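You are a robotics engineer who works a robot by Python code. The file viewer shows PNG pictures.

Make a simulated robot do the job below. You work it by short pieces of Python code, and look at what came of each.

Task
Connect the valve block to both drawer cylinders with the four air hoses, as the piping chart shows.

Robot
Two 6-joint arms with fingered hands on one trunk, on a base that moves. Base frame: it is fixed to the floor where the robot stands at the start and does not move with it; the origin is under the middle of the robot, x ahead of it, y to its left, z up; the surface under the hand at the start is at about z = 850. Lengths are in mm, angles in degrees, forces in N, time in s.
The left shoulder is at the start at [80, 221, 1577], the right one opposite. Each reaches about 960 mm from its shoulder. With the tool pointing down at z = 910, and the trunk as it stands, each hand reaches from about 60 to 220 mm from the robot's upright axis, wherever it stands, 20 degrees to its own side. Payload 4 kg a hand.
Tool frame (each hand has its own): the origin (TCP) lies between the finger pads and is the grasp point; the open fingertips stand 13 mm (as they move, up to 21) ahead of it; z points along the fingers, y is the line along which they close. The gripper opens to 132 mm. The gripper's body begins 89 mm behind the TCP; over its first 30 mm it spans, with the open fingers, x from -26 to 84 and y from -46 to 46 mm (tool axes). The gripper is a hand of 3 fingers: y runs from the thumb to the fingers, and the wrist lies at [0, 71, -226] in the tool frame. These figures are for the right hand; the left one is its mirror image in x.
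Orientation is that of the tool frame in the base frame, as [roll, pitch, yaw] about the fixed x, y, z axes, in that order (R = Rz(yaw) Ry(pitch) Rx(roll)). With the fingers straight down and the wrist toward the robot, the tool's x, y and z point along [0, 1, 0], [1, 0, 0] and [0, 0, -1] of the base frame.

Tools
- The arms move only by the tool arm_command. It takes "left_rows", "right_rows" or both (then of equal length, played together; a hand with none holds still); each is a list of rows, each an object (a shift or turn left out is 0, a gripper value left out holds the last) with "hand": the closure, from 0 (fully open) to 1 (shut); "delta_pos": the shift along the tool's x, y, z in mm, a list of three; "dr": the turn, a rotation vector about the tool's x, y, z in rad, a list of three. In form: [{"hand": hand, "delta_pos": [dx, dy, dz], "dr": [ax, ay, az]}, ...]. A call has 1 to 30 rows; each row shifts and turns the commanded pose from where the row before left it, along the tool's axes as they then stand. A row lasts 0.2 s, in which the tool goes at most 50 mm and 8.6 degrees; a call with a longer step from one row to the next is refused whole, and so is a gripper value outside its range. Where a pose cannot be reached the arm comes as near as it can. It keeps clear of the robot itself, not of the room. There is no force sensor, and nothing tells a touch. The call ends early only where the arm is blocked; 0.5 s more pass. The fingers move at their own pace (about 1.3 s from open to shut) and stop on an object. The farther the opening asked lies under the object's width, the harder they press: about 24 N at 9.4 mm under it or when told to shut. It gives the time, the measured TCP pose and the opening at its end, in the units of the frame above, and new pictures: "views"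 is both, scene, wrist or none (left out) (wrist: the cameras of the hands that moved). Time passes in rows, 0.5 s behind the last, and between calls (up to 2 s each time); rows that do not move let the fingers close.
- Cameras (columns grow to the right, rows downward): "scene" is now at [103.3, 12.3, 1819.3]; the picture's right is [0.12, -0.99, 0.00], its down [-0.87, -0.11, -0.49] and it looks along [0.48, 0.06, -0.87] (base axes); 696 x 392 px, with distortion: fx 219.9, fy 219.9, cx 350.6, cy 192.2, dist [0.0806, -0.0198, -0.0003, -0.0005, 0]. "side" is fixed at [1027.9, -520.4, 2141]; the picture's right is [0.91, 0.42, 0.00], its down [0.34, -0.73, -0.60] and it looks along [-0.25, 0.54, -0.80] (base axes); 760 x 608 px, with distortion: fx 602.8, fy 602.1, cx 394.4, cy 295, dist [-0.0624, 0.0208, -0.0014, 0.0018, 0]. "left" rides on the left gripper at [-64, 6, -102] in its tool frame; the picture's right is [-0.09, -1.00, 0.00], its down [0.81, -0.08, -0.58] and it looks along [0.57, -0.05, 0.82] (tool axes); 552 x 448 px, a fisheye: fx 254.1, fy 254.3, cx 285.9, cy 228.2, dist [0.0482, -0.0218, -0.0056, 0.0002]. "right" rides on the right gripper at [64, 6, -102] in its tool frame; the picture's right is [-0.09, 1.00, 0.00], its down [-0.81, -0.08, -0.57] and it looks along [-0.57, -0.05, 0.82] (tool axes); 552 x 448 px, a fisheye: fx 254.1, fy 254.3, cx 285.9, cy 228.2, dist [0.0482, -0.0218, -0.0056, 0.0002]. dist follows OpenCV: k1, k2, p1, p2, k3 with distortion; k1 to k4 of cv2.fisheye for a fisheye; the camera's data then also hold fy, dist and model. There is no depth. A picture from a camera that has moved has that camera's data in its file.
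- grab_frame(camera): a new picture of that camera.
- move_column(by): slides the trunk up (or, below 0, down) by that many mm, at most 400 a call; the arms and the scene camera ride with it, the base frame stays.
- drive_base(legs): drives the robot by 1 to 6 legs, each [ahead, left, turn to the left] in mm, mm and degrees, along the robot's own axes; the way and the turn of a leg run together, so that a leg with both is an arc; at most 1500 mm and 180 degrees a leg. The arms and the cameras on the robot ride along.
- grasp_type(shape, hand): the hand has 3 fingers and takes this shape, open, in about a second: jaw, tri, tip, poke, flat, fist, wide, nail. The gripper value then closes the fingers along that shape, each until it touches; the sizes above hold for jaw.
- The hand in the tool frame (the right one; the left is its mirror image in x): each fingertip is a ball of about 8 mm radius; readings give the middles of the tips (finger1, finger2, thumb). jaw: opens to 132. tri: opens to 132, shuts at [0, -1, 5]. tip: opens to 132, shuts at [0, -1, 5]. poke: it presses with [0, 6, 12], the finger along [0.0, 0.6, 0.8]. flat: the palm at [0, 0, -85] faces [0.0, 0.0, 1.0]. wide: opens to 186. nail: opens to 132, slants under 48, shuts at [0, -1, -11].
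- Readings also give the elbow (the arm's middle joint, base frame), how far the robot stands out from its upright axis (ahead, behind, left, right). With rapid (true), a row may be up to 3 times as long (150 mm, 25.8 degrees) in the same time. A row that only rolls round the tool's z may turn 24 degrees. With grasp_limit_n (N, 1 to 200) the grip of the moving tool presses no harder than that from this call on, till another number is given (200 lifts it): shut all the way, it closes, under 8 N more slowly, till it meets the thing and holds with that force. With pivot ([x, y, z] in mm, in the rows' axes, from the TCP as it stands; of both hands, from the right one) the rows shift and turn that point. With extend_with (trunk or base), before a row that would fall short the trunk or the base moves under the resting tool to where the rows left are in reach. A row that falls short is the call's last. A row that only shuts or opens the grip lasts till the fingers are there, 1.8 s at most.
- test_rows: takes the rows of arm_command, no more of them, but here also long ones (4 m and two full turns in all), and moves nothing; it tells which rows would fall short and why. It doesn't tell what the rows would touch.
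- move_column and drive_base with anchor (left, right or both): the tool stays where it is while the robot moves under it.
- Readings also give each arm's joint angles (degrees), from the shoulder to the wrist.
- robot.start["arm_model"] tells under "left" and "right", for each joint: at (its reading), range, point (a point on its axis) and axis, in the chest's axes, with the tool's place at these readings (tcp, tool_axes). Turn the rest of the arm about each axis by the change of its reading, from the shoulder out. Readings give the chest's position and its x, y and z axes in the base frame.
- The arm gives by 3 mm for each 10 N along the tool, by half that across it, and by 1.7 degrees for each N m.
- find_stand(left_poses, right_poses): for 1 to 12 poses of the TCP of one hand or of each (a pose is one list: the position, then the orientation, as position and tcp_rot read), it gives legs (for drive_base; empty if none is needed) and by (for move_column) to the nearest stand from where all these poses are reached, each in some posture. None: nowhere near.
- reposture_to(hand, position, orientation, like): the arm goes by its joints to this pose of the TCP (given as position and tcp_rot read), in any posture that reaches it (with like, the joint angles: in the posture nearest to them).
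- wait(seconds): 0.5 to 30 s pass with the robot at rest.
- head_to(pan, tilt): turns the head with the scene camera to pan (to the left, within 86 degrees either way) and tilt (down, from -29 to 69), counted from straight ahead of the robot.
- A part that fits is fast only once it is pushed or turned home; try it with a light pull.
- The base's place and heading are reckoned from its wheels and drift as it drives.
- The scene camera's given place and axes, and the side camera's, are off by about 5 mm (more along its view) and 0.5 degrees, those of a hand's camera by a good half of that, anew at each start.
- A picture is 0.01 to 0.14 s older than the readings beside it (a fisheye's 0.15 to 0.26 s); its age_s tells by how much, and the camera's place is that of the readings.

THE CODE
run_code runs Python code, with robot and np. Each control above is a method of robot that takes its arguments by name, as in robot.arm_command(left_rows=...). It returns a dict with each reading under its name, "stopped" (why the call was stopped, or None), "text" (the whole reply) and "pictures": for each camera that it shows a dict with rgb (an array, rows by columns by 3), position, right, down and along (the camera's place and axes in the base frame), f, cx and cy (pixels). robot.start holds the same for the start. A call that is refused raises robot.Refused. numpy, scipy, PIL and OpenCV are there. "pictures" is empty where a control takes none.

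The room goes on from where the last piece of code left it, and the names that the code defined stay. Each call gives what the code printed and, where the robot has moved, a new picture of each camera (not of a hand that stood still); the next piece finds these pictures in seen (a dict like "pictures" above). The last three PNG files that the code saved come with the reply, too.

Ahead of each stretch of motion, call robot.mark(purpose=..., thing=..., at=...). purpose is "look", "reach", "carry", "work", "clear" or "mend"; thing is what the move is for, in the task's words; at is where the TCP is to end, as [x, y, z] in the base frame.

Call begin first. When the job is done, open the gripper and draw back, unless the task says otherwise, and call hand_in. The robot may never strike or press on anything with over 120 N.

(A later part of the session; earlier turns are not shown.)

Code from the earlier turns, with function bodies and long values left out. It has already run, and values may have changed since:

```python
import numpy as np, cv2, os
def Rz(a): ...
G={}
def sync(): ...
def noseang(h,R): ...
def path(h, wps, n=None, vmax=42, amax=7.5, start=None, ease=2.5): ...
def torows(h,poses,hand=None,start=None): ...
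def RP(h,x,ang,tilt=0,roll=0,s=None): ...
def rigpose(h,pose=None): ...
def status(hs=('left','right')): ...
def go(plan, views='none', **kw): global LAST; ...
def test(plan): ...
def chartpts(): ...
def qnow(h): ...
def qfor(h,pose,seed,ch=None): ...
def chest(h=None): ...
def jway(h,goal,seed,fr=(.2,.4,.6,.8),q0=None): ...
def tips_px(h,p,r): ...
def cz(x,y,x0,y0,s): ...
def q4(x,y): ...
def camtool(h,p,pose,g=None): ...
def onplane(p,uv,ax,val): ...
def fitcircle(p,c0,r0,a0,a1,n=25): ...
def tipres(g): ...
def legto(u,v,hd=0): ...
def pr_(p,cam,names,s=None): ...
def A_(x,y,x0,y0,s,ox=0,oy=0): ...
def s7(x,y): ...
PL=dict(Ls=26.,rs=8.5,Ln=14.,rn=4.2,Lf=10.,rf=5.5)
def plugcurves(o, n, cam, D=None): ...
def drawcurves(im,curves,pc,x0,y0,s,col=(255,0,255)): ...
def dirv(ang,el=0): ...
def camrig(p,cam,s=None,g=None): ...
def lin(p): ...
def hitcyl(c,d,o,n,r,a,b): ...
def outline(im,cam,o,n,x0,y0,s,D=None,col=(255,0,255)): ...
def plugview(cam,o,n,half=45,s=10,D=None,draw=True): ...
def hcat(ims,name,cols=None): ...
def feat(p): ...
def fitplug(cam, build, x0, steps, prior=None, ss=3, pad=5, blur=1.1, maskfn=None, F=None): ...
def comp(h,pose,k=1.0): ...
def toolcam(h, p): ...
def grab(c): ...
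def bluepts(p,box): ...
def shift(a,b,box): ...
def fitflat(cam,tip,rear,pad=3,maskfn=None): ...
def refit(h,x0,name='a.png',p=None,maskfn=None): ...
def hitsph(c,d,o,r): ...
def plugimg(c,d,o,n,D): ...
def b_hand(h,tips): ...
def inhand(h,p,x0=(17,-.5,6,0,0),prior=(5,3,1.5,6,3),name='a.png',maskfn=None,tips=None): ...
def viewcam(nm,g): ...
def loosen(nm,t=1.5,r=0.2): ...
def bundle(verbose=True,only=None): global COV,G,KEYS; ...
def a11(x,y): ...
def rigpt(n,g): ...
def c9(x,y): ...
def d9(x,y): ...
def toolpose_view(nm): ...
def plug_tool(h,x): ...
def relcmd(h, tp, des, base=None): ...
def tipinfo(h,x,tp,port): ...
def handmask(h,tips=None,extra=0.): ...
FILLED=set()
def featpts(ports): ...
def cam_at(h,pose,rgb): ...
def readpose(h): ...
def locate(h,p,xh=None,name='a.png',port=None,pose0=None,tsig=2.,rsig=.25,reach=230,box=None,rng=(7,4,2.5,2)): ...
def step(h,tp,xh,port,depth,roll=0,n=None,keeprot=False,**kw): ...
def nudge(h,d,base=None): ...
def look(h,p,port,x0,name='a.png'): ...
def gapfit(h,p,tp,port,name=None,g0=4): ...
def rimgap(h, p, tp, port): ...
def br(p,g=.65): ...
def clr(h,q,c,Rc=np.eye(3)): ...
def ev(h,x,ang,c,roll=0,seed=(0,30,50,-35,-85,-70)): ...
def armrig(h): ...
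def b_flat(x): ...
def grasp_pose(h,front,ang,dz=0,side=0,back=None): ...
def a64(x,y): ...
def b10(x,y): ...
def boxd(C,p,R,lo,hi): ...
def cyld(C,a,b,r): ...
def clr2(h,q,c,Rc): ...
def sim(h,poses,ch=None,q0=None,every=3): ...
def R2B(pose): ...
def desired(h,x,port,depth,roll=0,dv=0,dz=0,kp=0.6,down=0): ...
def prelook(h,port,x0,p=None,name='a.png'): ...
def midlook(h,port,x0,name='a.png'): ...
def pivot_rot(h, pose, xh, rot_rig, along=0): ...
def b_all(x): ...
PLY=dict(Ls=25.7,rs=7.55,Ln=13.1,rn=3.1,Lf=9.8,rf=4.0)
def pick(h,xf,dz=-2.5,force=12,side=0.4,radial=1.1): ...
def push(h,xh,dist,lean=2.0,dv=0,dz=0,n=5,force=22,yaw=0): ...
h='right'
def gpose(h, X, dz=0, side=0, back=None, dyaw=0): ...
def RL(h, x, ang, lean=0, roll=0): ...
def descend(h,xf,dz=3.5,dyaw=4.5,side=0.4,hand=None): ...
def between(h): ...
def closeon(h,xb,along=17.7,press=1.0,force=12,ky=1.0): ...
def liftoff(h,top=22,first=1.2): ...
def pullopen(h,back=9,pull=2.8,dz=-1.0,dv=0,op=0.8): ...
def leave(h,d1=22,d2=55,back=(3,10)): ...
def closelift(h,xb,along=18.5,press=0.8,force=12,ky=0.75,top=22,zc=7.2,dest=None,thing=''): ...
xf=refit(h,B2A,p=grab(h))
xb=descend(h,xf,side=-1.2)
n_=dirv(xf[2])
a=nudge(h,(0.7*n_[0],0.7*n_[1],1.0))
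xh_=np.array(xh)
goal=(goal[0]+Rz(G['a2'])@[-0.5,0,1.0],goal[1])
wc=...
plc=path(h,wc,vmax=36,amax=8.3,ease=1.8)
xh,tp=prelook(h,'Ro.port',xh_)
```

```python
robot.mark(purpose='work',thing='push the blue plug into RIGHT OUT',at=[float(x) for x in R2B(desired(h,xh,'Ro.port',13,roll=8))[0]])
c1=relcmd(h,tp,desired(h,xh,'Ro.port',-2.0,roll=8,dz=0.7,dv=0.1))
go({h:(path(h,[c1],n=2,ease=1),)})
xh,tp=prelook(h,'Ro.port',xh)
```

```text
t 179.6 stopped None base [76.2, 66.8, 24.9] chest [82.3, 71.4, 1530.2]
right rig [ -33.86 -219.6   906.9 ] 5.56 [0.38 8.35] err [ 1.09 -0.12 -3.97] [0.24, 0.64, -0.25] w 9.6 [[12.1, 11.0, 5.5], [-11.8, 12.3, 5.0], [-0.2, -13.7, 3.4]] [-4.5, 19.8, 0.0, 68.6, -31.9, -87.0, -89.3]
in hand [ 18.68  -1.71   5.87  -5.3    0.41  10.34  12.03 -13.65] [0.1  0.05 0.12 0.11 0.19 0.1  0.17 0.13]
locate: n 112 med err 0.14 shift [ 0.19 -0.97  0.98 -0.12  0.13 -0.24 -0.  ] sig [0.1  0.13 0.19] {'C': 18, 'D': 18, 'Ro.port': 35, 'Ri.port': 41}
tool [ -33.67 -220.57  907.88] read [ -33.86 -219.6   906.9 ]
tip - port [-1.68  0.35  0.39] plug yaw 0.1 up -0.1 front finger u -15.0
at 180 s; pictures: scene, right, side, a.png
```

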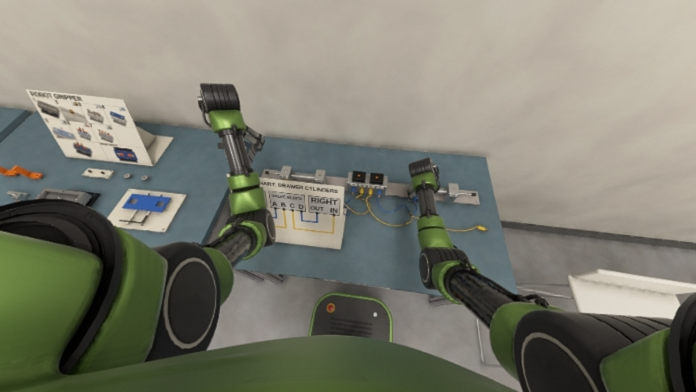

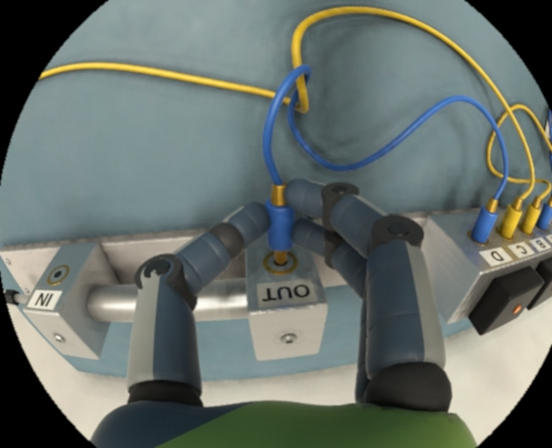

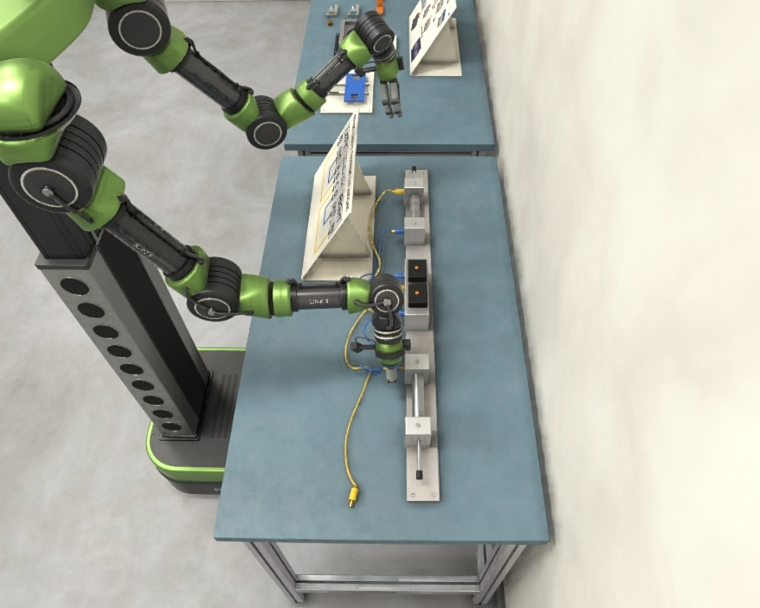

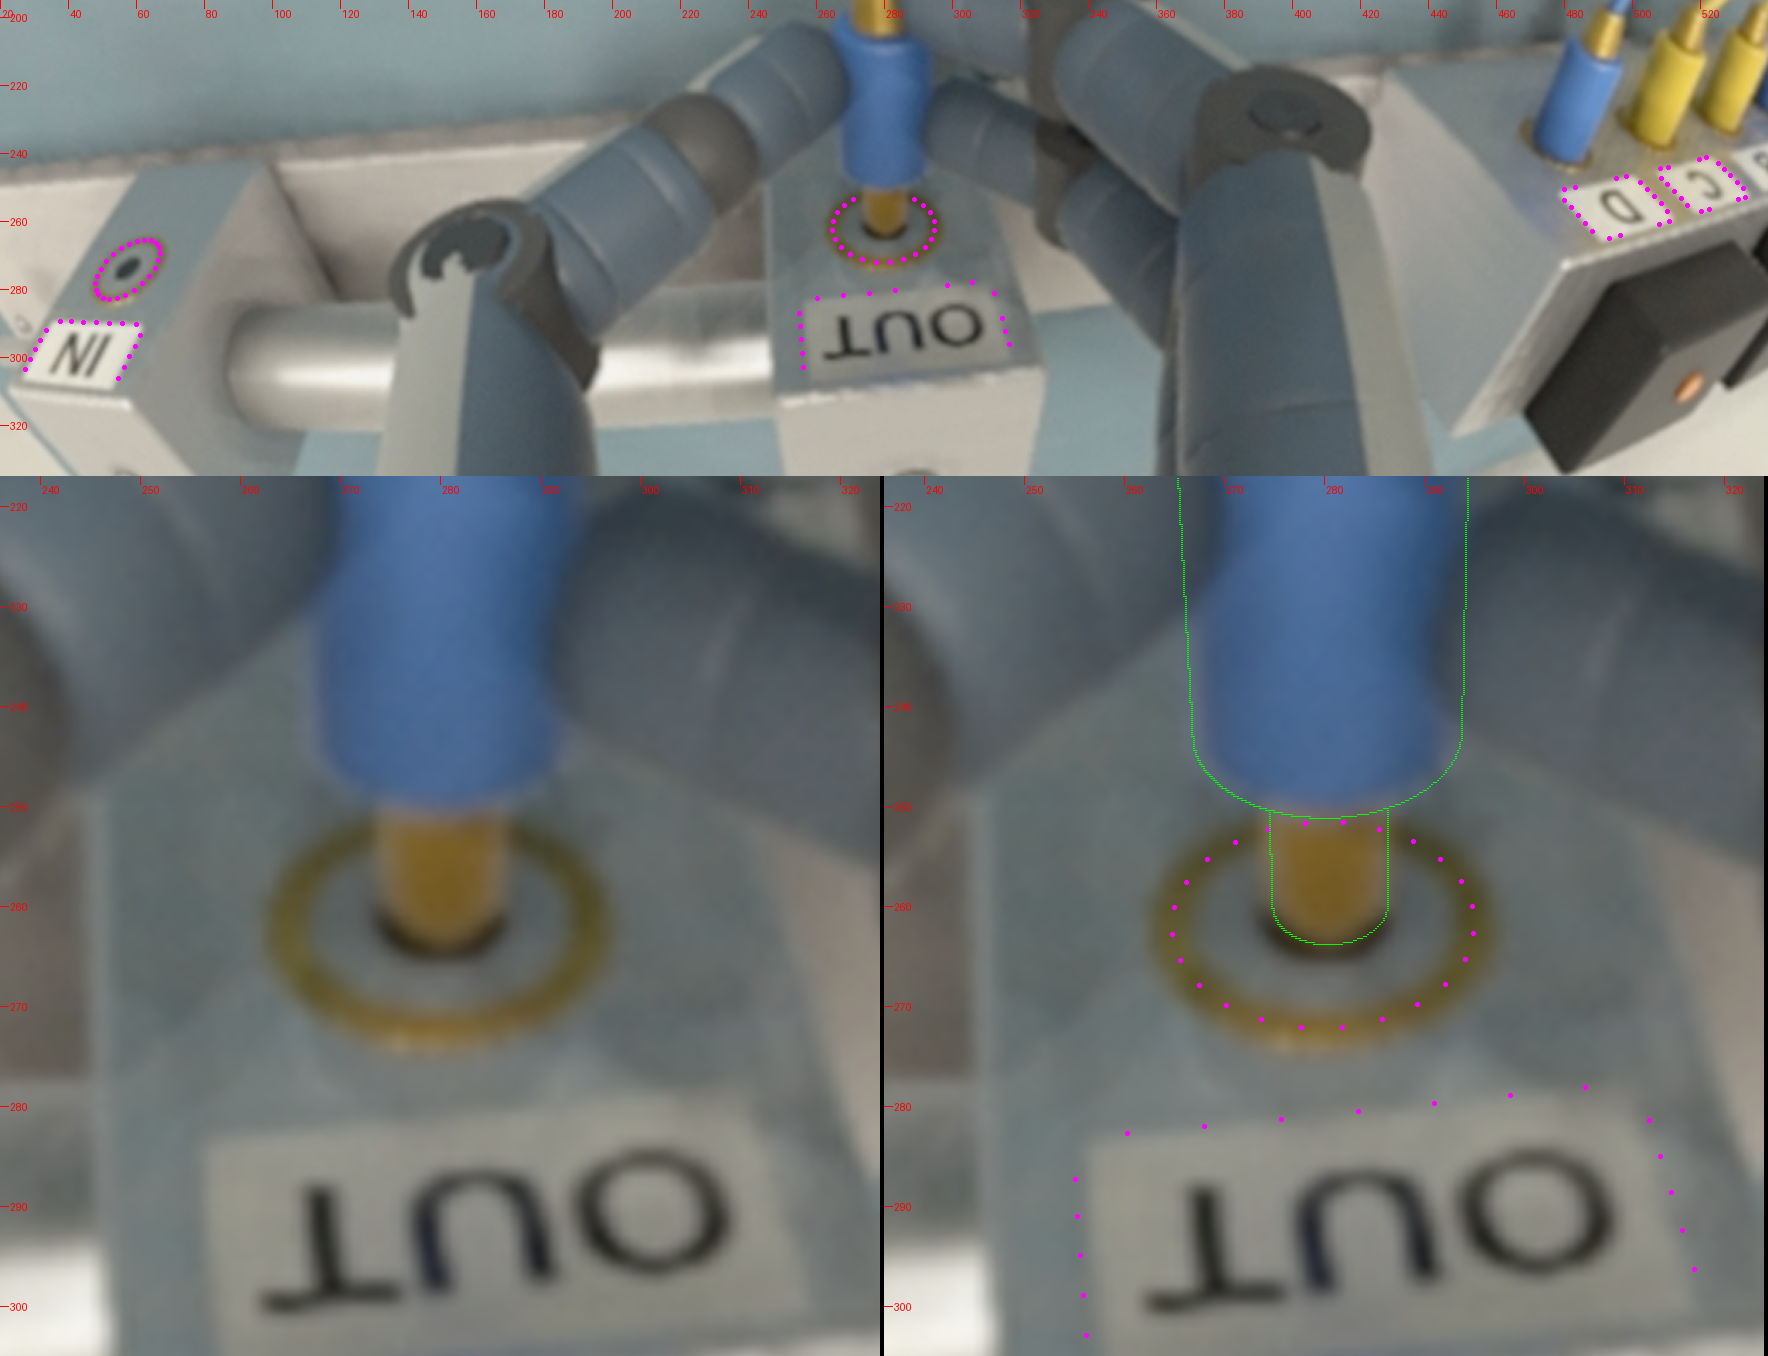

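```python
go({h:([nudge(h,(2.5,-0.25,0)),nudge(h,(5.2,-0.25,0)),nudge(h,(7.8,-0.25,0))],)})
xh,tp=midlook(h,'Ro.port',xh)
```

```text
t 180.6 stopped None base [76.1, 66.8, 24.9] chest [82.6, 70.4, 1530.5]
right rig [ -28.51 -220.46  908.3 ] 5.56 [0.2  8.13] err [-0.87 -1.7  -2.57] [-0.04, 0.7, -0.26] w 10.8 [[12.1, 11.0, 5.5], [-12.3, 10.7, 4.3], [-0.5, -13.0, 3.5]] [-4.4, 21.0, 0.0, 66.9, -31.9, -86.6, -89.3]
in hand [ 17.81  -1.11   5.86  -4.92   0.24  10.69  11.25 -12.15] [0.09 0.09 0.11 0.23 0.21 0.11 0.16 0.13]
locate: n 109 med err 0.15 shift [-0.59 -0.17 -0.68  0.09  0.09 -0.19  0.  ] sig [0.1  0.13 0.17] {'C': 18, 'D': 18, 'Ro.port': 32, 'Ri.port': 41}
tool [ -29.1  -220.62  907.62] read [ -28.51 -220.46  908.3 ] rim -5.4
tip - port [1.94 0.92 0.19] plug yaw 0.5 up -0.0 front finger u -10.4
at 181 s; pictures: scene, right, side, a.png
```

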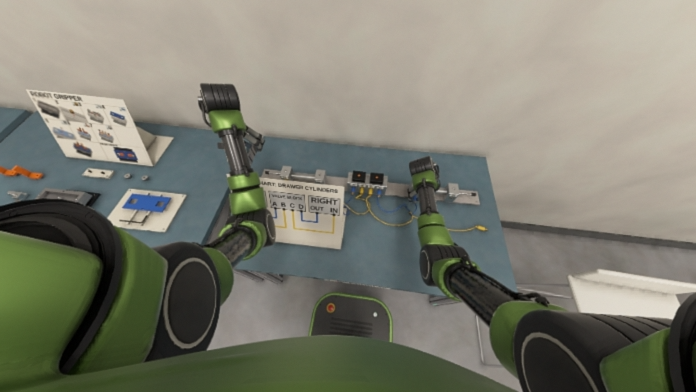

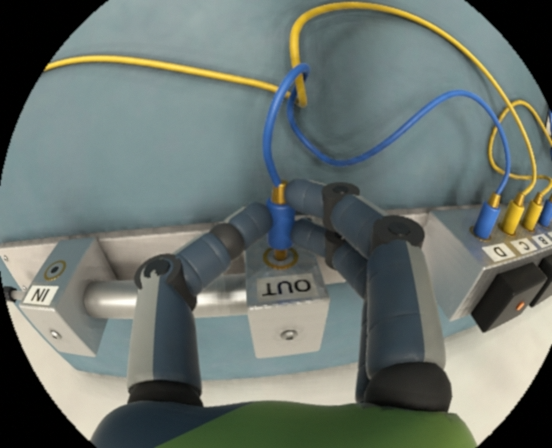

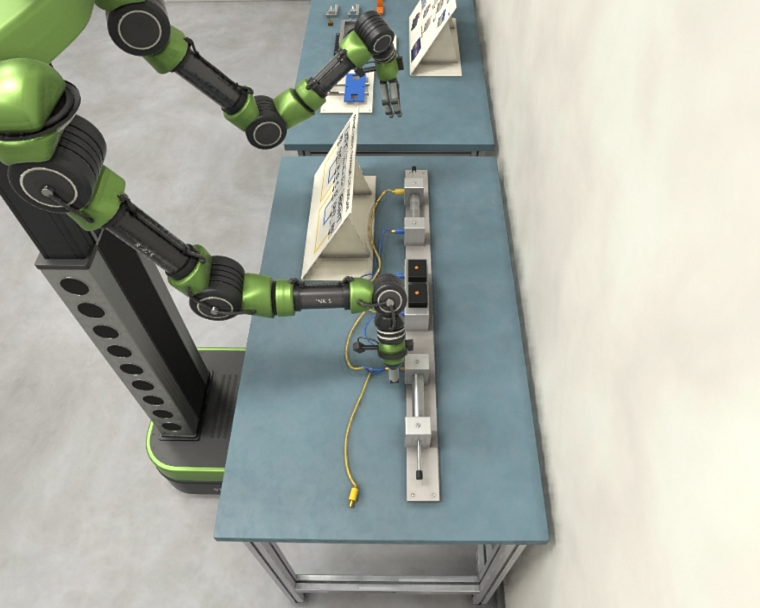

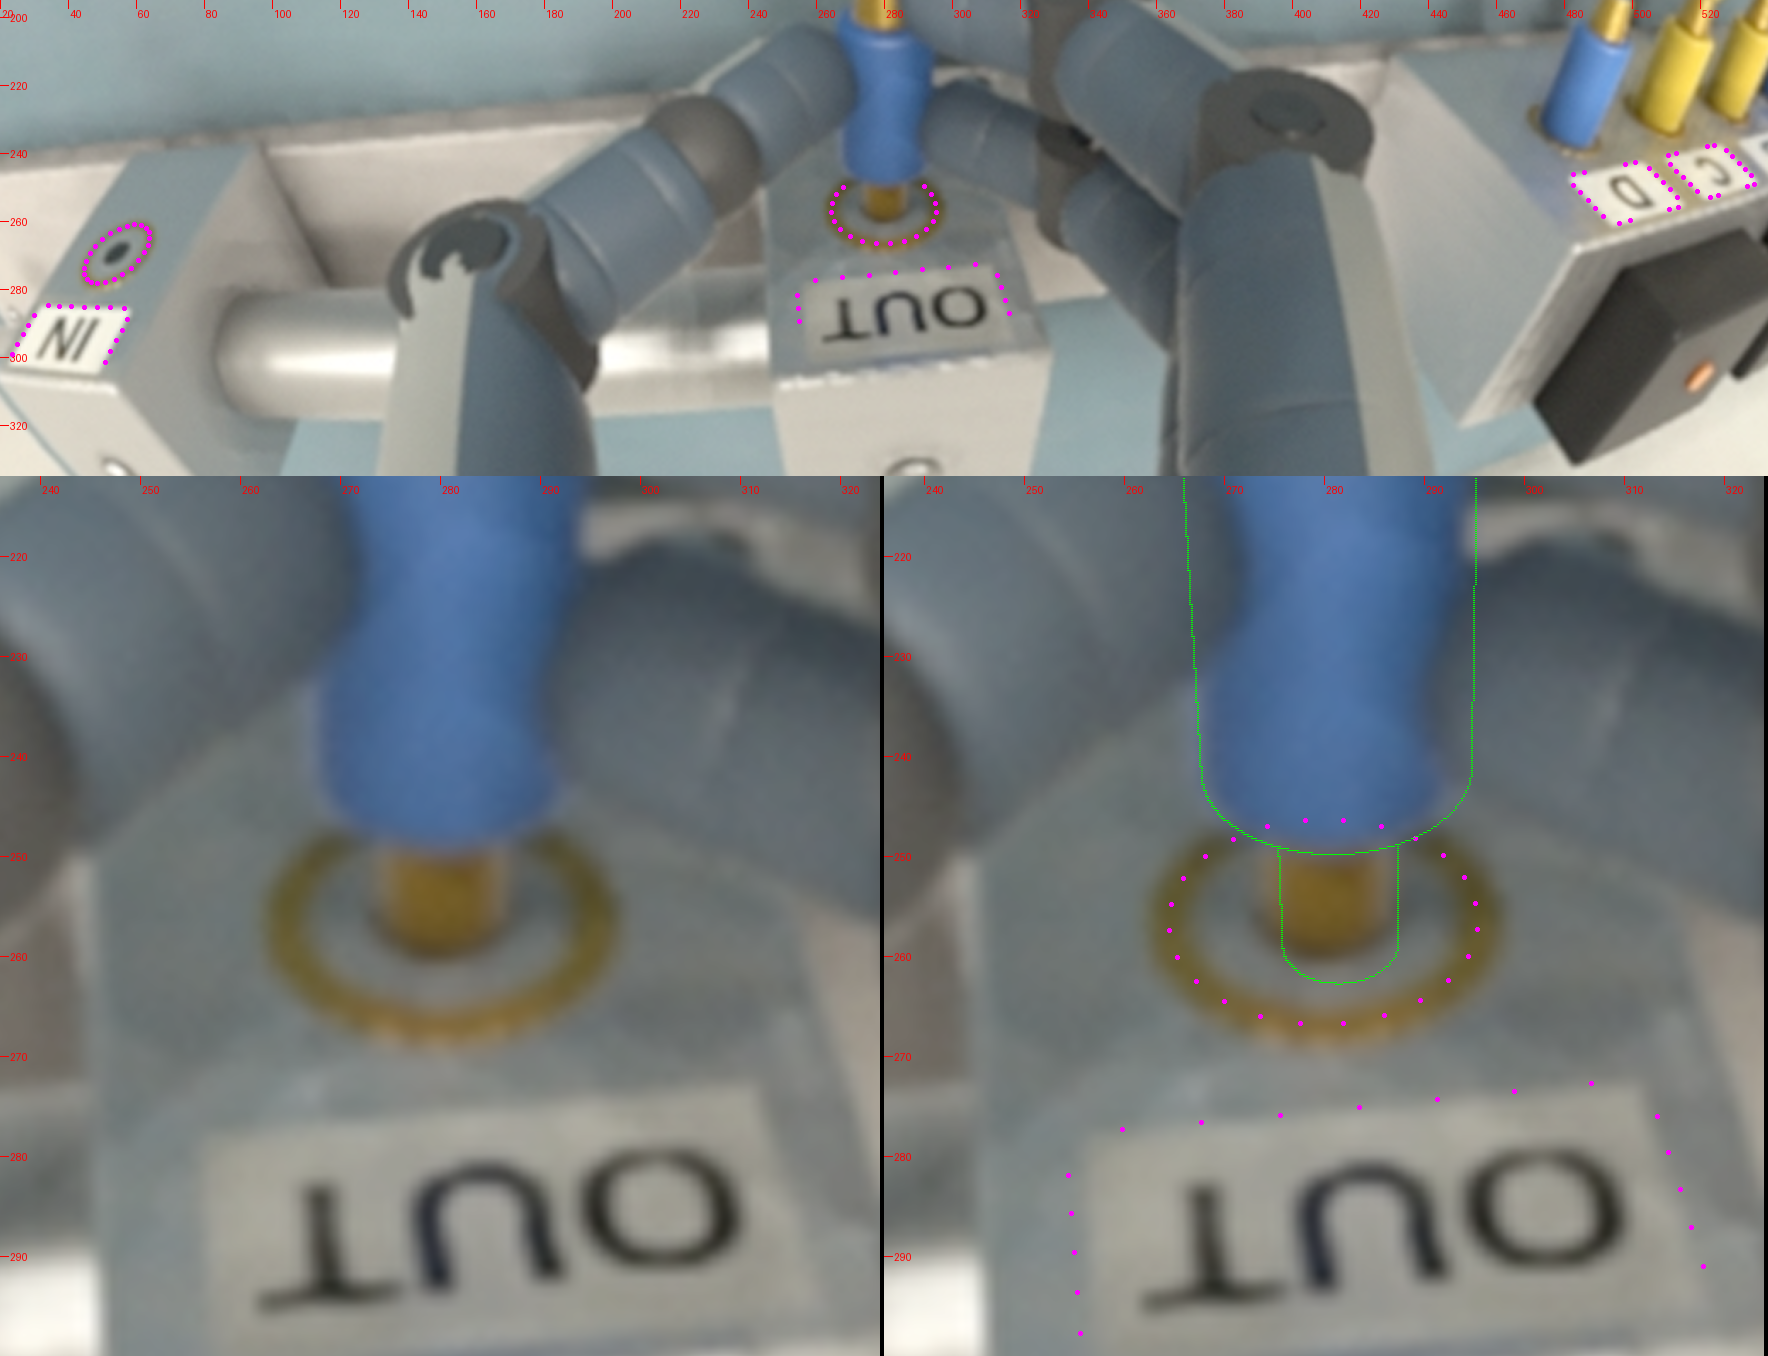

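```python
push(h,xh,17.5,lean=0.7,dv=-0.1,dz=0.0,force=22,yaw=1.2)
xh2,tp=midlook(h,'Ro.port',xh)
```

```text
t 182.2 stopped None base [76.0, 66.7, 24.9] chest [77.5, 69.0, 1530.5]
right rig [ -18.35 -222.35  908.1 ] 6.46 [0.27 8.16] err [-6.89 -6.1  -2.55] [-0.25, 1.16, -0.55] w 11.5 [[12.1, 9.7, 4.5], [-12.3, 10.7, 4.3], [0.0, -11.5, 2.7]] [-4.2, 23.4, 0.0, 62.9, -31.9, -84.6, -89.4]
in hand [ 16.93  -0.25   5.75  -4.03  -0.26  10.46  10.9  -10.93] [0.09 0.09 0.11 0.24 0.22 0.1  0.18 0.12]
locate: n 88 med err 0.25 shift [ 1.14  0.6  -0.64  0.15  0.12 -0.03  0.02] sig [0.1  0.25 0.16] {'C': 18, 'D': 18, 'Ro.port': 13, 'Ri.port': 39}
tool [ -17.22 -221.75  907.46] read [ -18.35 -222.35  908.1 ] rim 8.1
tip - port [12.83  1.29  0.48] plug yaw 2.4 up 0.8 front finger u 1.2
at 182 s; pictures: scene, right, side, a.png
```

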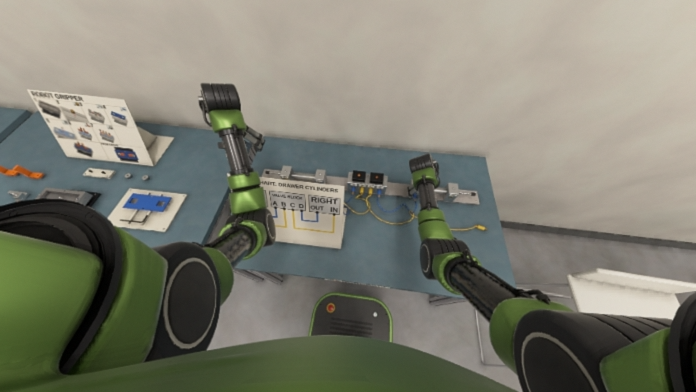

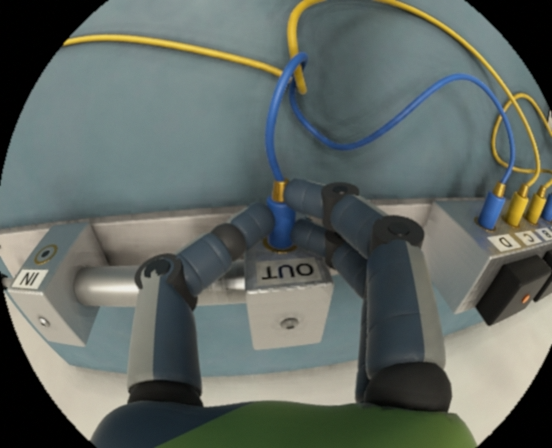

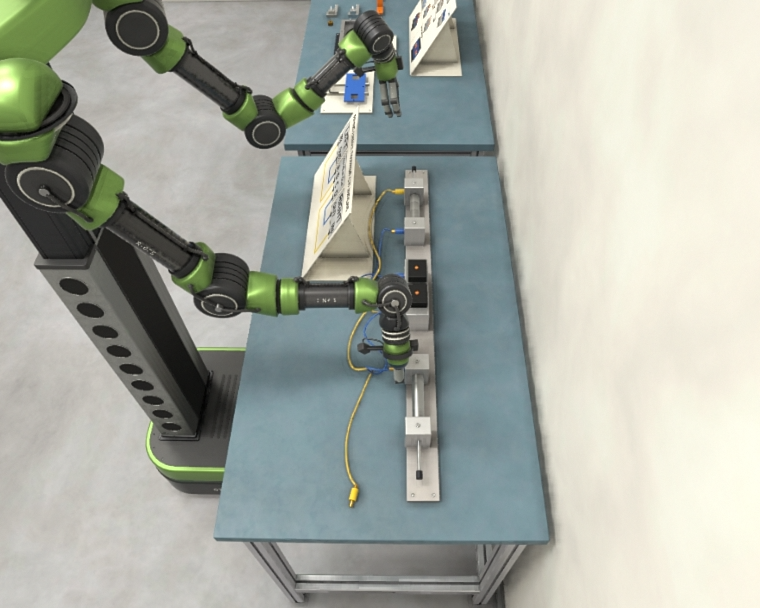

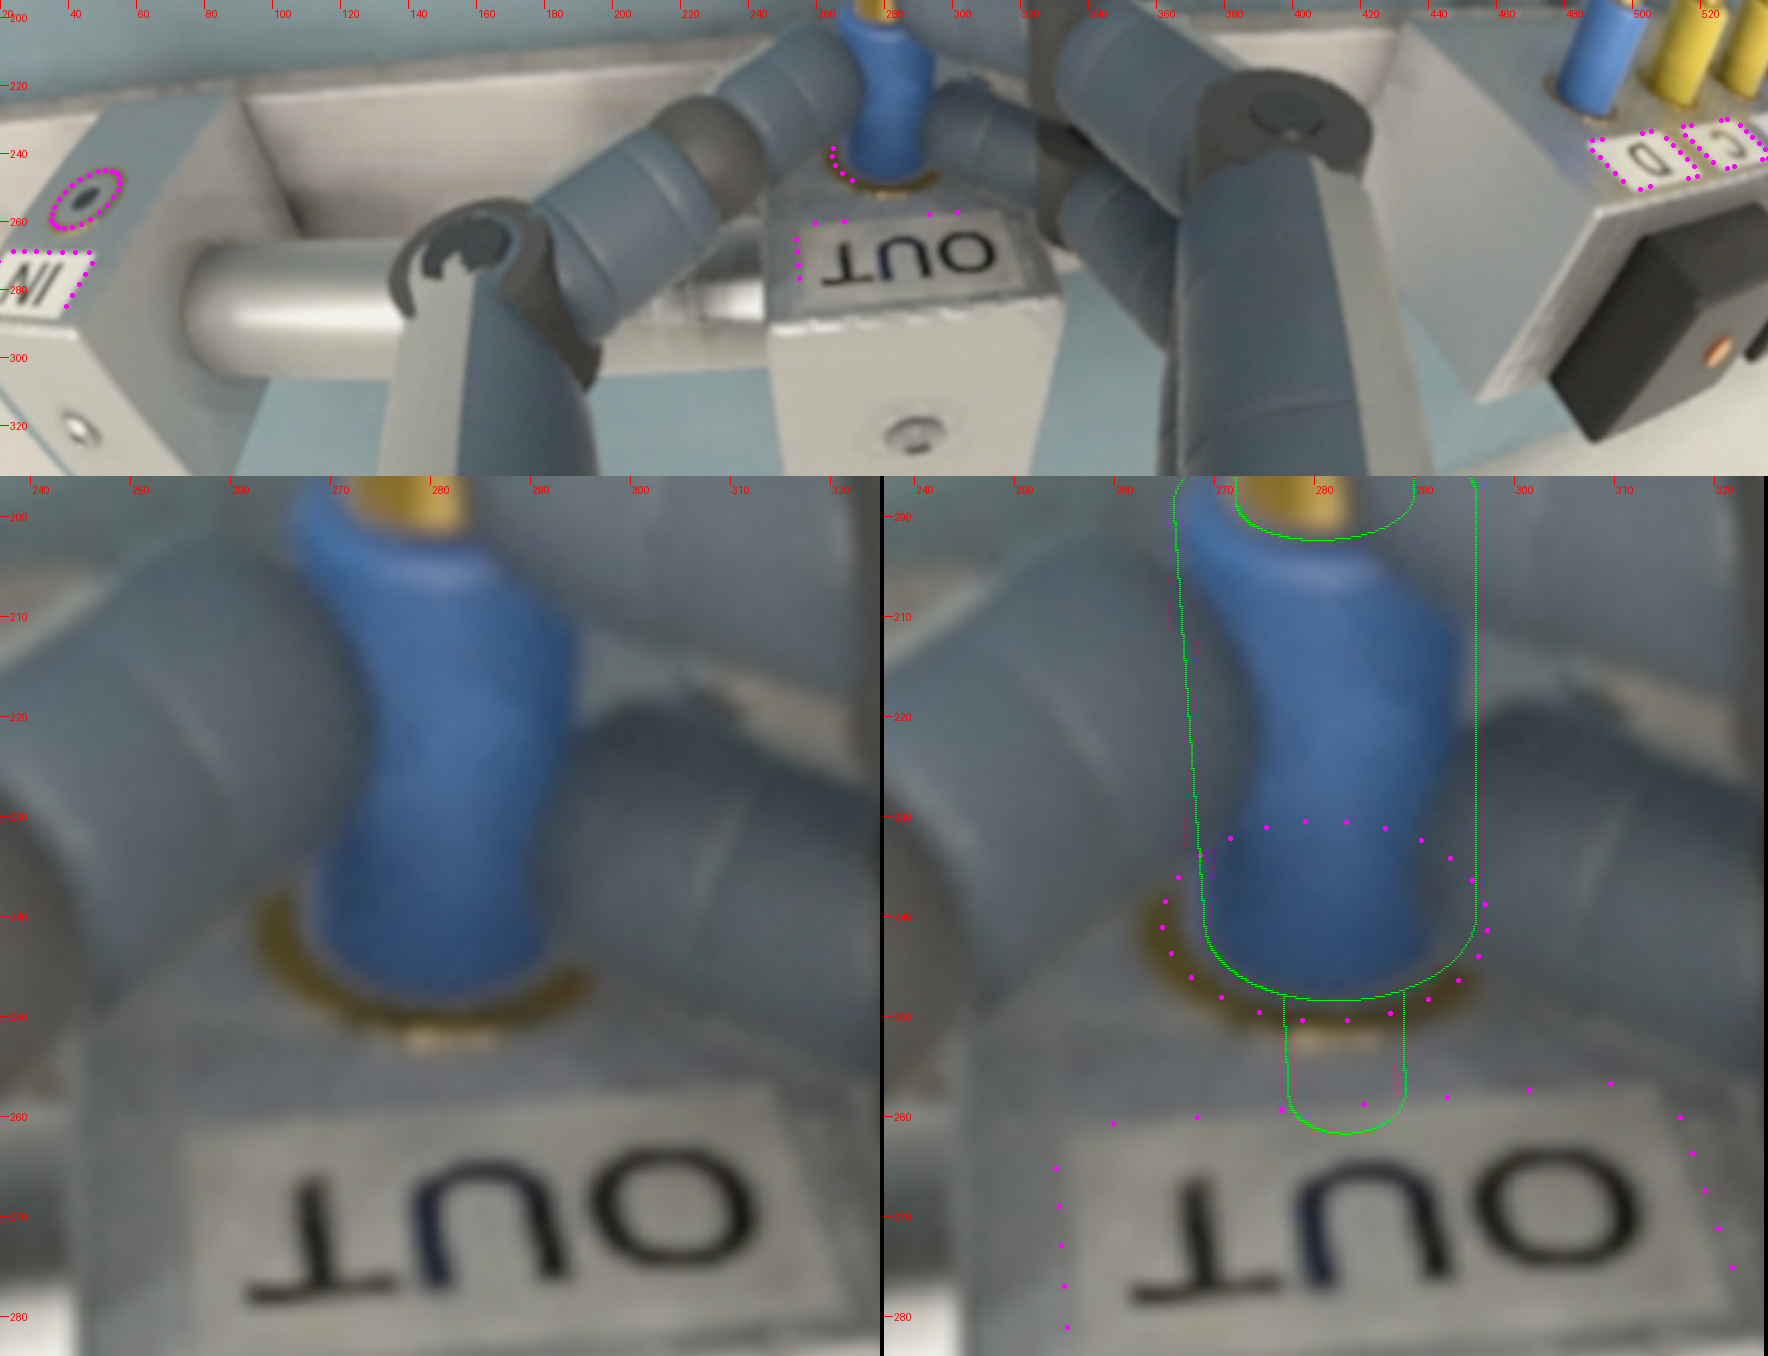

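```python
push(h,xh,2.6,lean=0.3,dv=0,dz=0,n=2,force=22,yaw=0.3)
xh2,tp=midlook(h,'Ro.port',xh)
```

```text
t 183.4 stopped None base [76.1, 66.8, 24.9] chest [78.0, 68.9, 1530.1]
right rig [ -16.37 -221.18  907.7 ] 7.16 [0.39 7.99] err [-7.97 -5.21 -2.85] [-0.45, 1.16, -0.16] w 11.8 [[11.3, 11.1, 5.1], [-12.3, 10.7, 4.3], [0.0, -11.5, 2.7]] [-4.3, 23.3, 0.0, 62.8, -32.2, -83.9, -89.7]
in hand [15.77 -0.34  5.84 -5.6   0.27 10.64 10.96 -9.88] [0.09 0.11 0.11 0.25 0.23 0.13 0.21 0.13]
locate: n 88 med err 0.24 shift [ 0.14 -0.97  0.13  0.1   0.09 -0.11  0.03] sig [0.1  0.18 0.16] {'C': 18, 'D': 18, 'Ro.port': 13, 'Ri.port': 39}
tool [ -16.23 -222.15  907.83] read [ -16.37 -221.18  907.7 ] rim 7.4
tip - port [12.69  0.63  0.66] plug yaw 1.5 up 0.3 front finger u 2.0
at 183 s; pictures: scene, side, a.png
```

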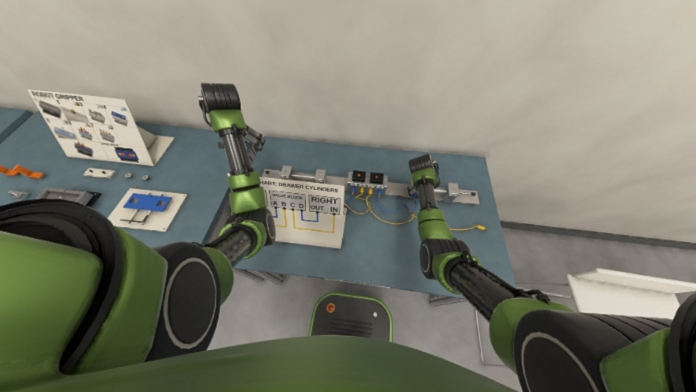

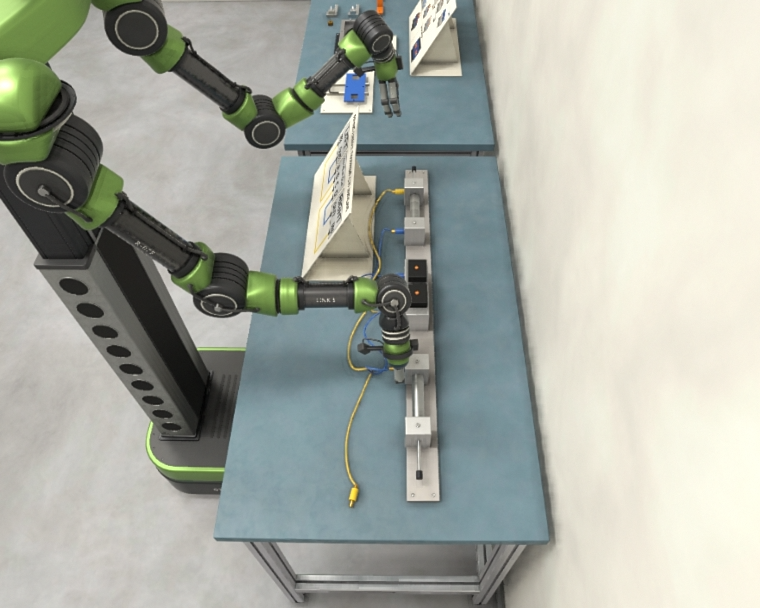

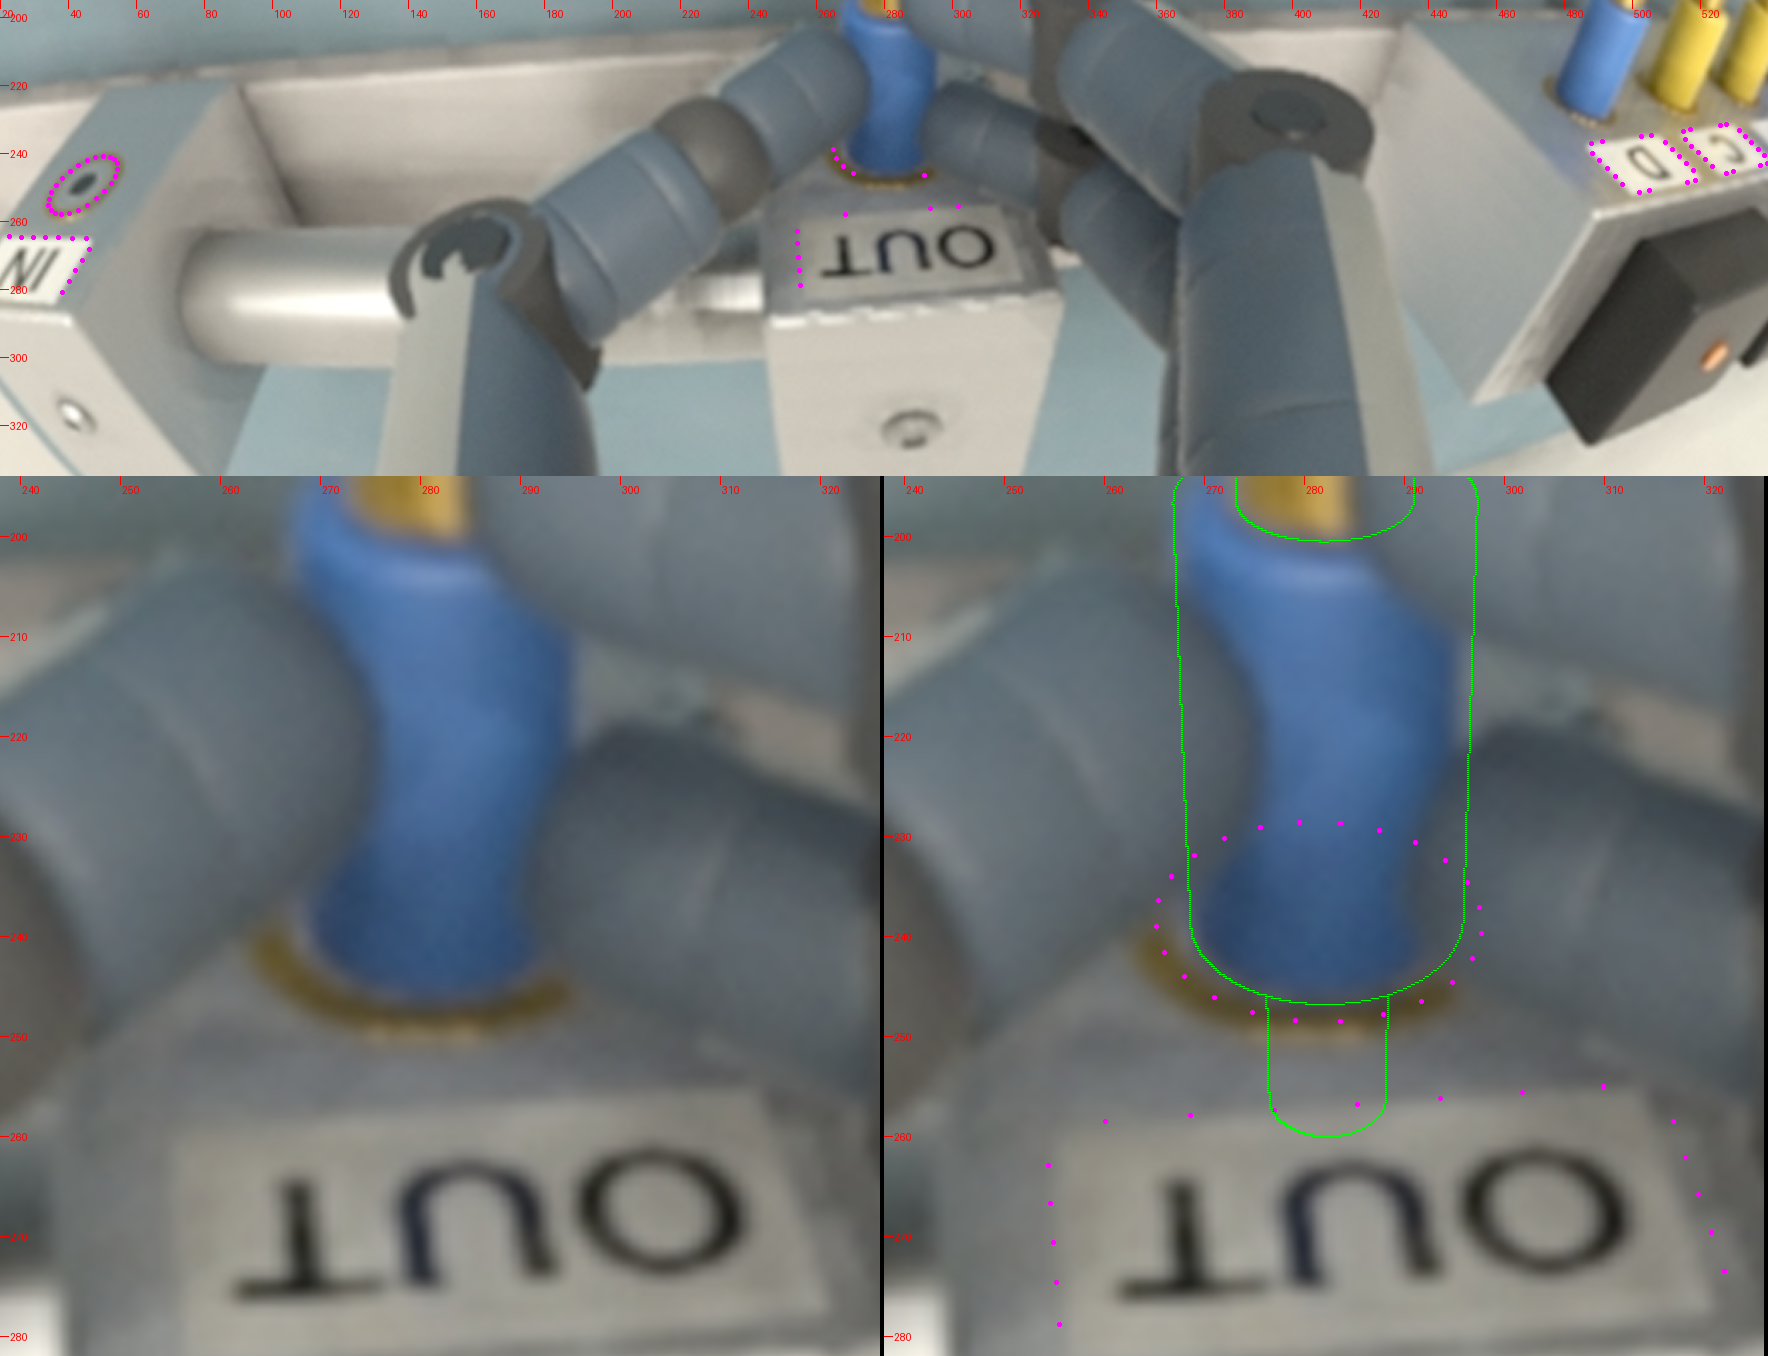

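```python
robot.mark(purpose='work',thing='light pull on the blue plug in RIGHT OUT',at=[float(x) for x in nudge(h,(-13.5,0,0))[0]])
pp=pullopen(h,back=11,dz=-0.5,dv=-0.3,op=0.81)
p=grab(h);tp=locate(h,p,None,port='Ro.port',name='a.png');print('rim',rimgap(h,p,tp,'Ro.port'));gapfit(h,p,tp,'Ro.port',g0=1)
FILLED.add('Ro.port')
ps=grab('side');cs=camrig(ps,'side',0);PL.update(PLY);Y2B=fitflat(cs,(350,506.5),(355,484));print(Y2B)
```

```text
t 184.7 stopped None base [76.3, 66.9, 25.0] chest [83.5, 71.9, 1530.6]
right rig [ -17.62 -221.48  908.6 ] 7.16 [1.59 8.04] err [ 3.4   0.13 -1.45] [0.1, 0.09, -0.16] w 10.7 [[11.3, 11.1, 5.1], [-11.9, 11.3, 4.7], [-0.4, -11.9, 2.5]] [-4.3, 21.2, 0.0, 66.5, -32.2, -84.3, -89.7]
t 185.9 stopped None base [76.1, 66.8, 24.9] chest [83.4, 71.8, 1530.5]
right rig [ -20.48 -221.46  907.3 ] 7.16 [1.39 8.01] err [ 0.8  -1.07 -2.75] [-0.0, 0.26, -0.16] w 25.9 [[13.0, 19.8, 5.0], [-11.6, 21.3, 5.3], [-0.9, -20.3, 3.7]] [-4.4, 21.1, 0.0, 66.5, -32.2, -84.3, -89.7]
locate: n 108 med err 0.23 shift [ 1.36  0.11  0.04  0.05  0.05 -0.19  0.08] sig [0.1  0.13 0.15] {'C': 18, 'D': 18, 'Ro.port': 33, 'Ri.port': 39}
rim 7.699999999999951
gap 0.85 dv -0.00 yaw 0.2 up -1.8 [0.13 0.07 0.18 0.37]
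[-111.86 -519.23 -101.07]
at 186 s; pictures: scene, right, side, a.png
```

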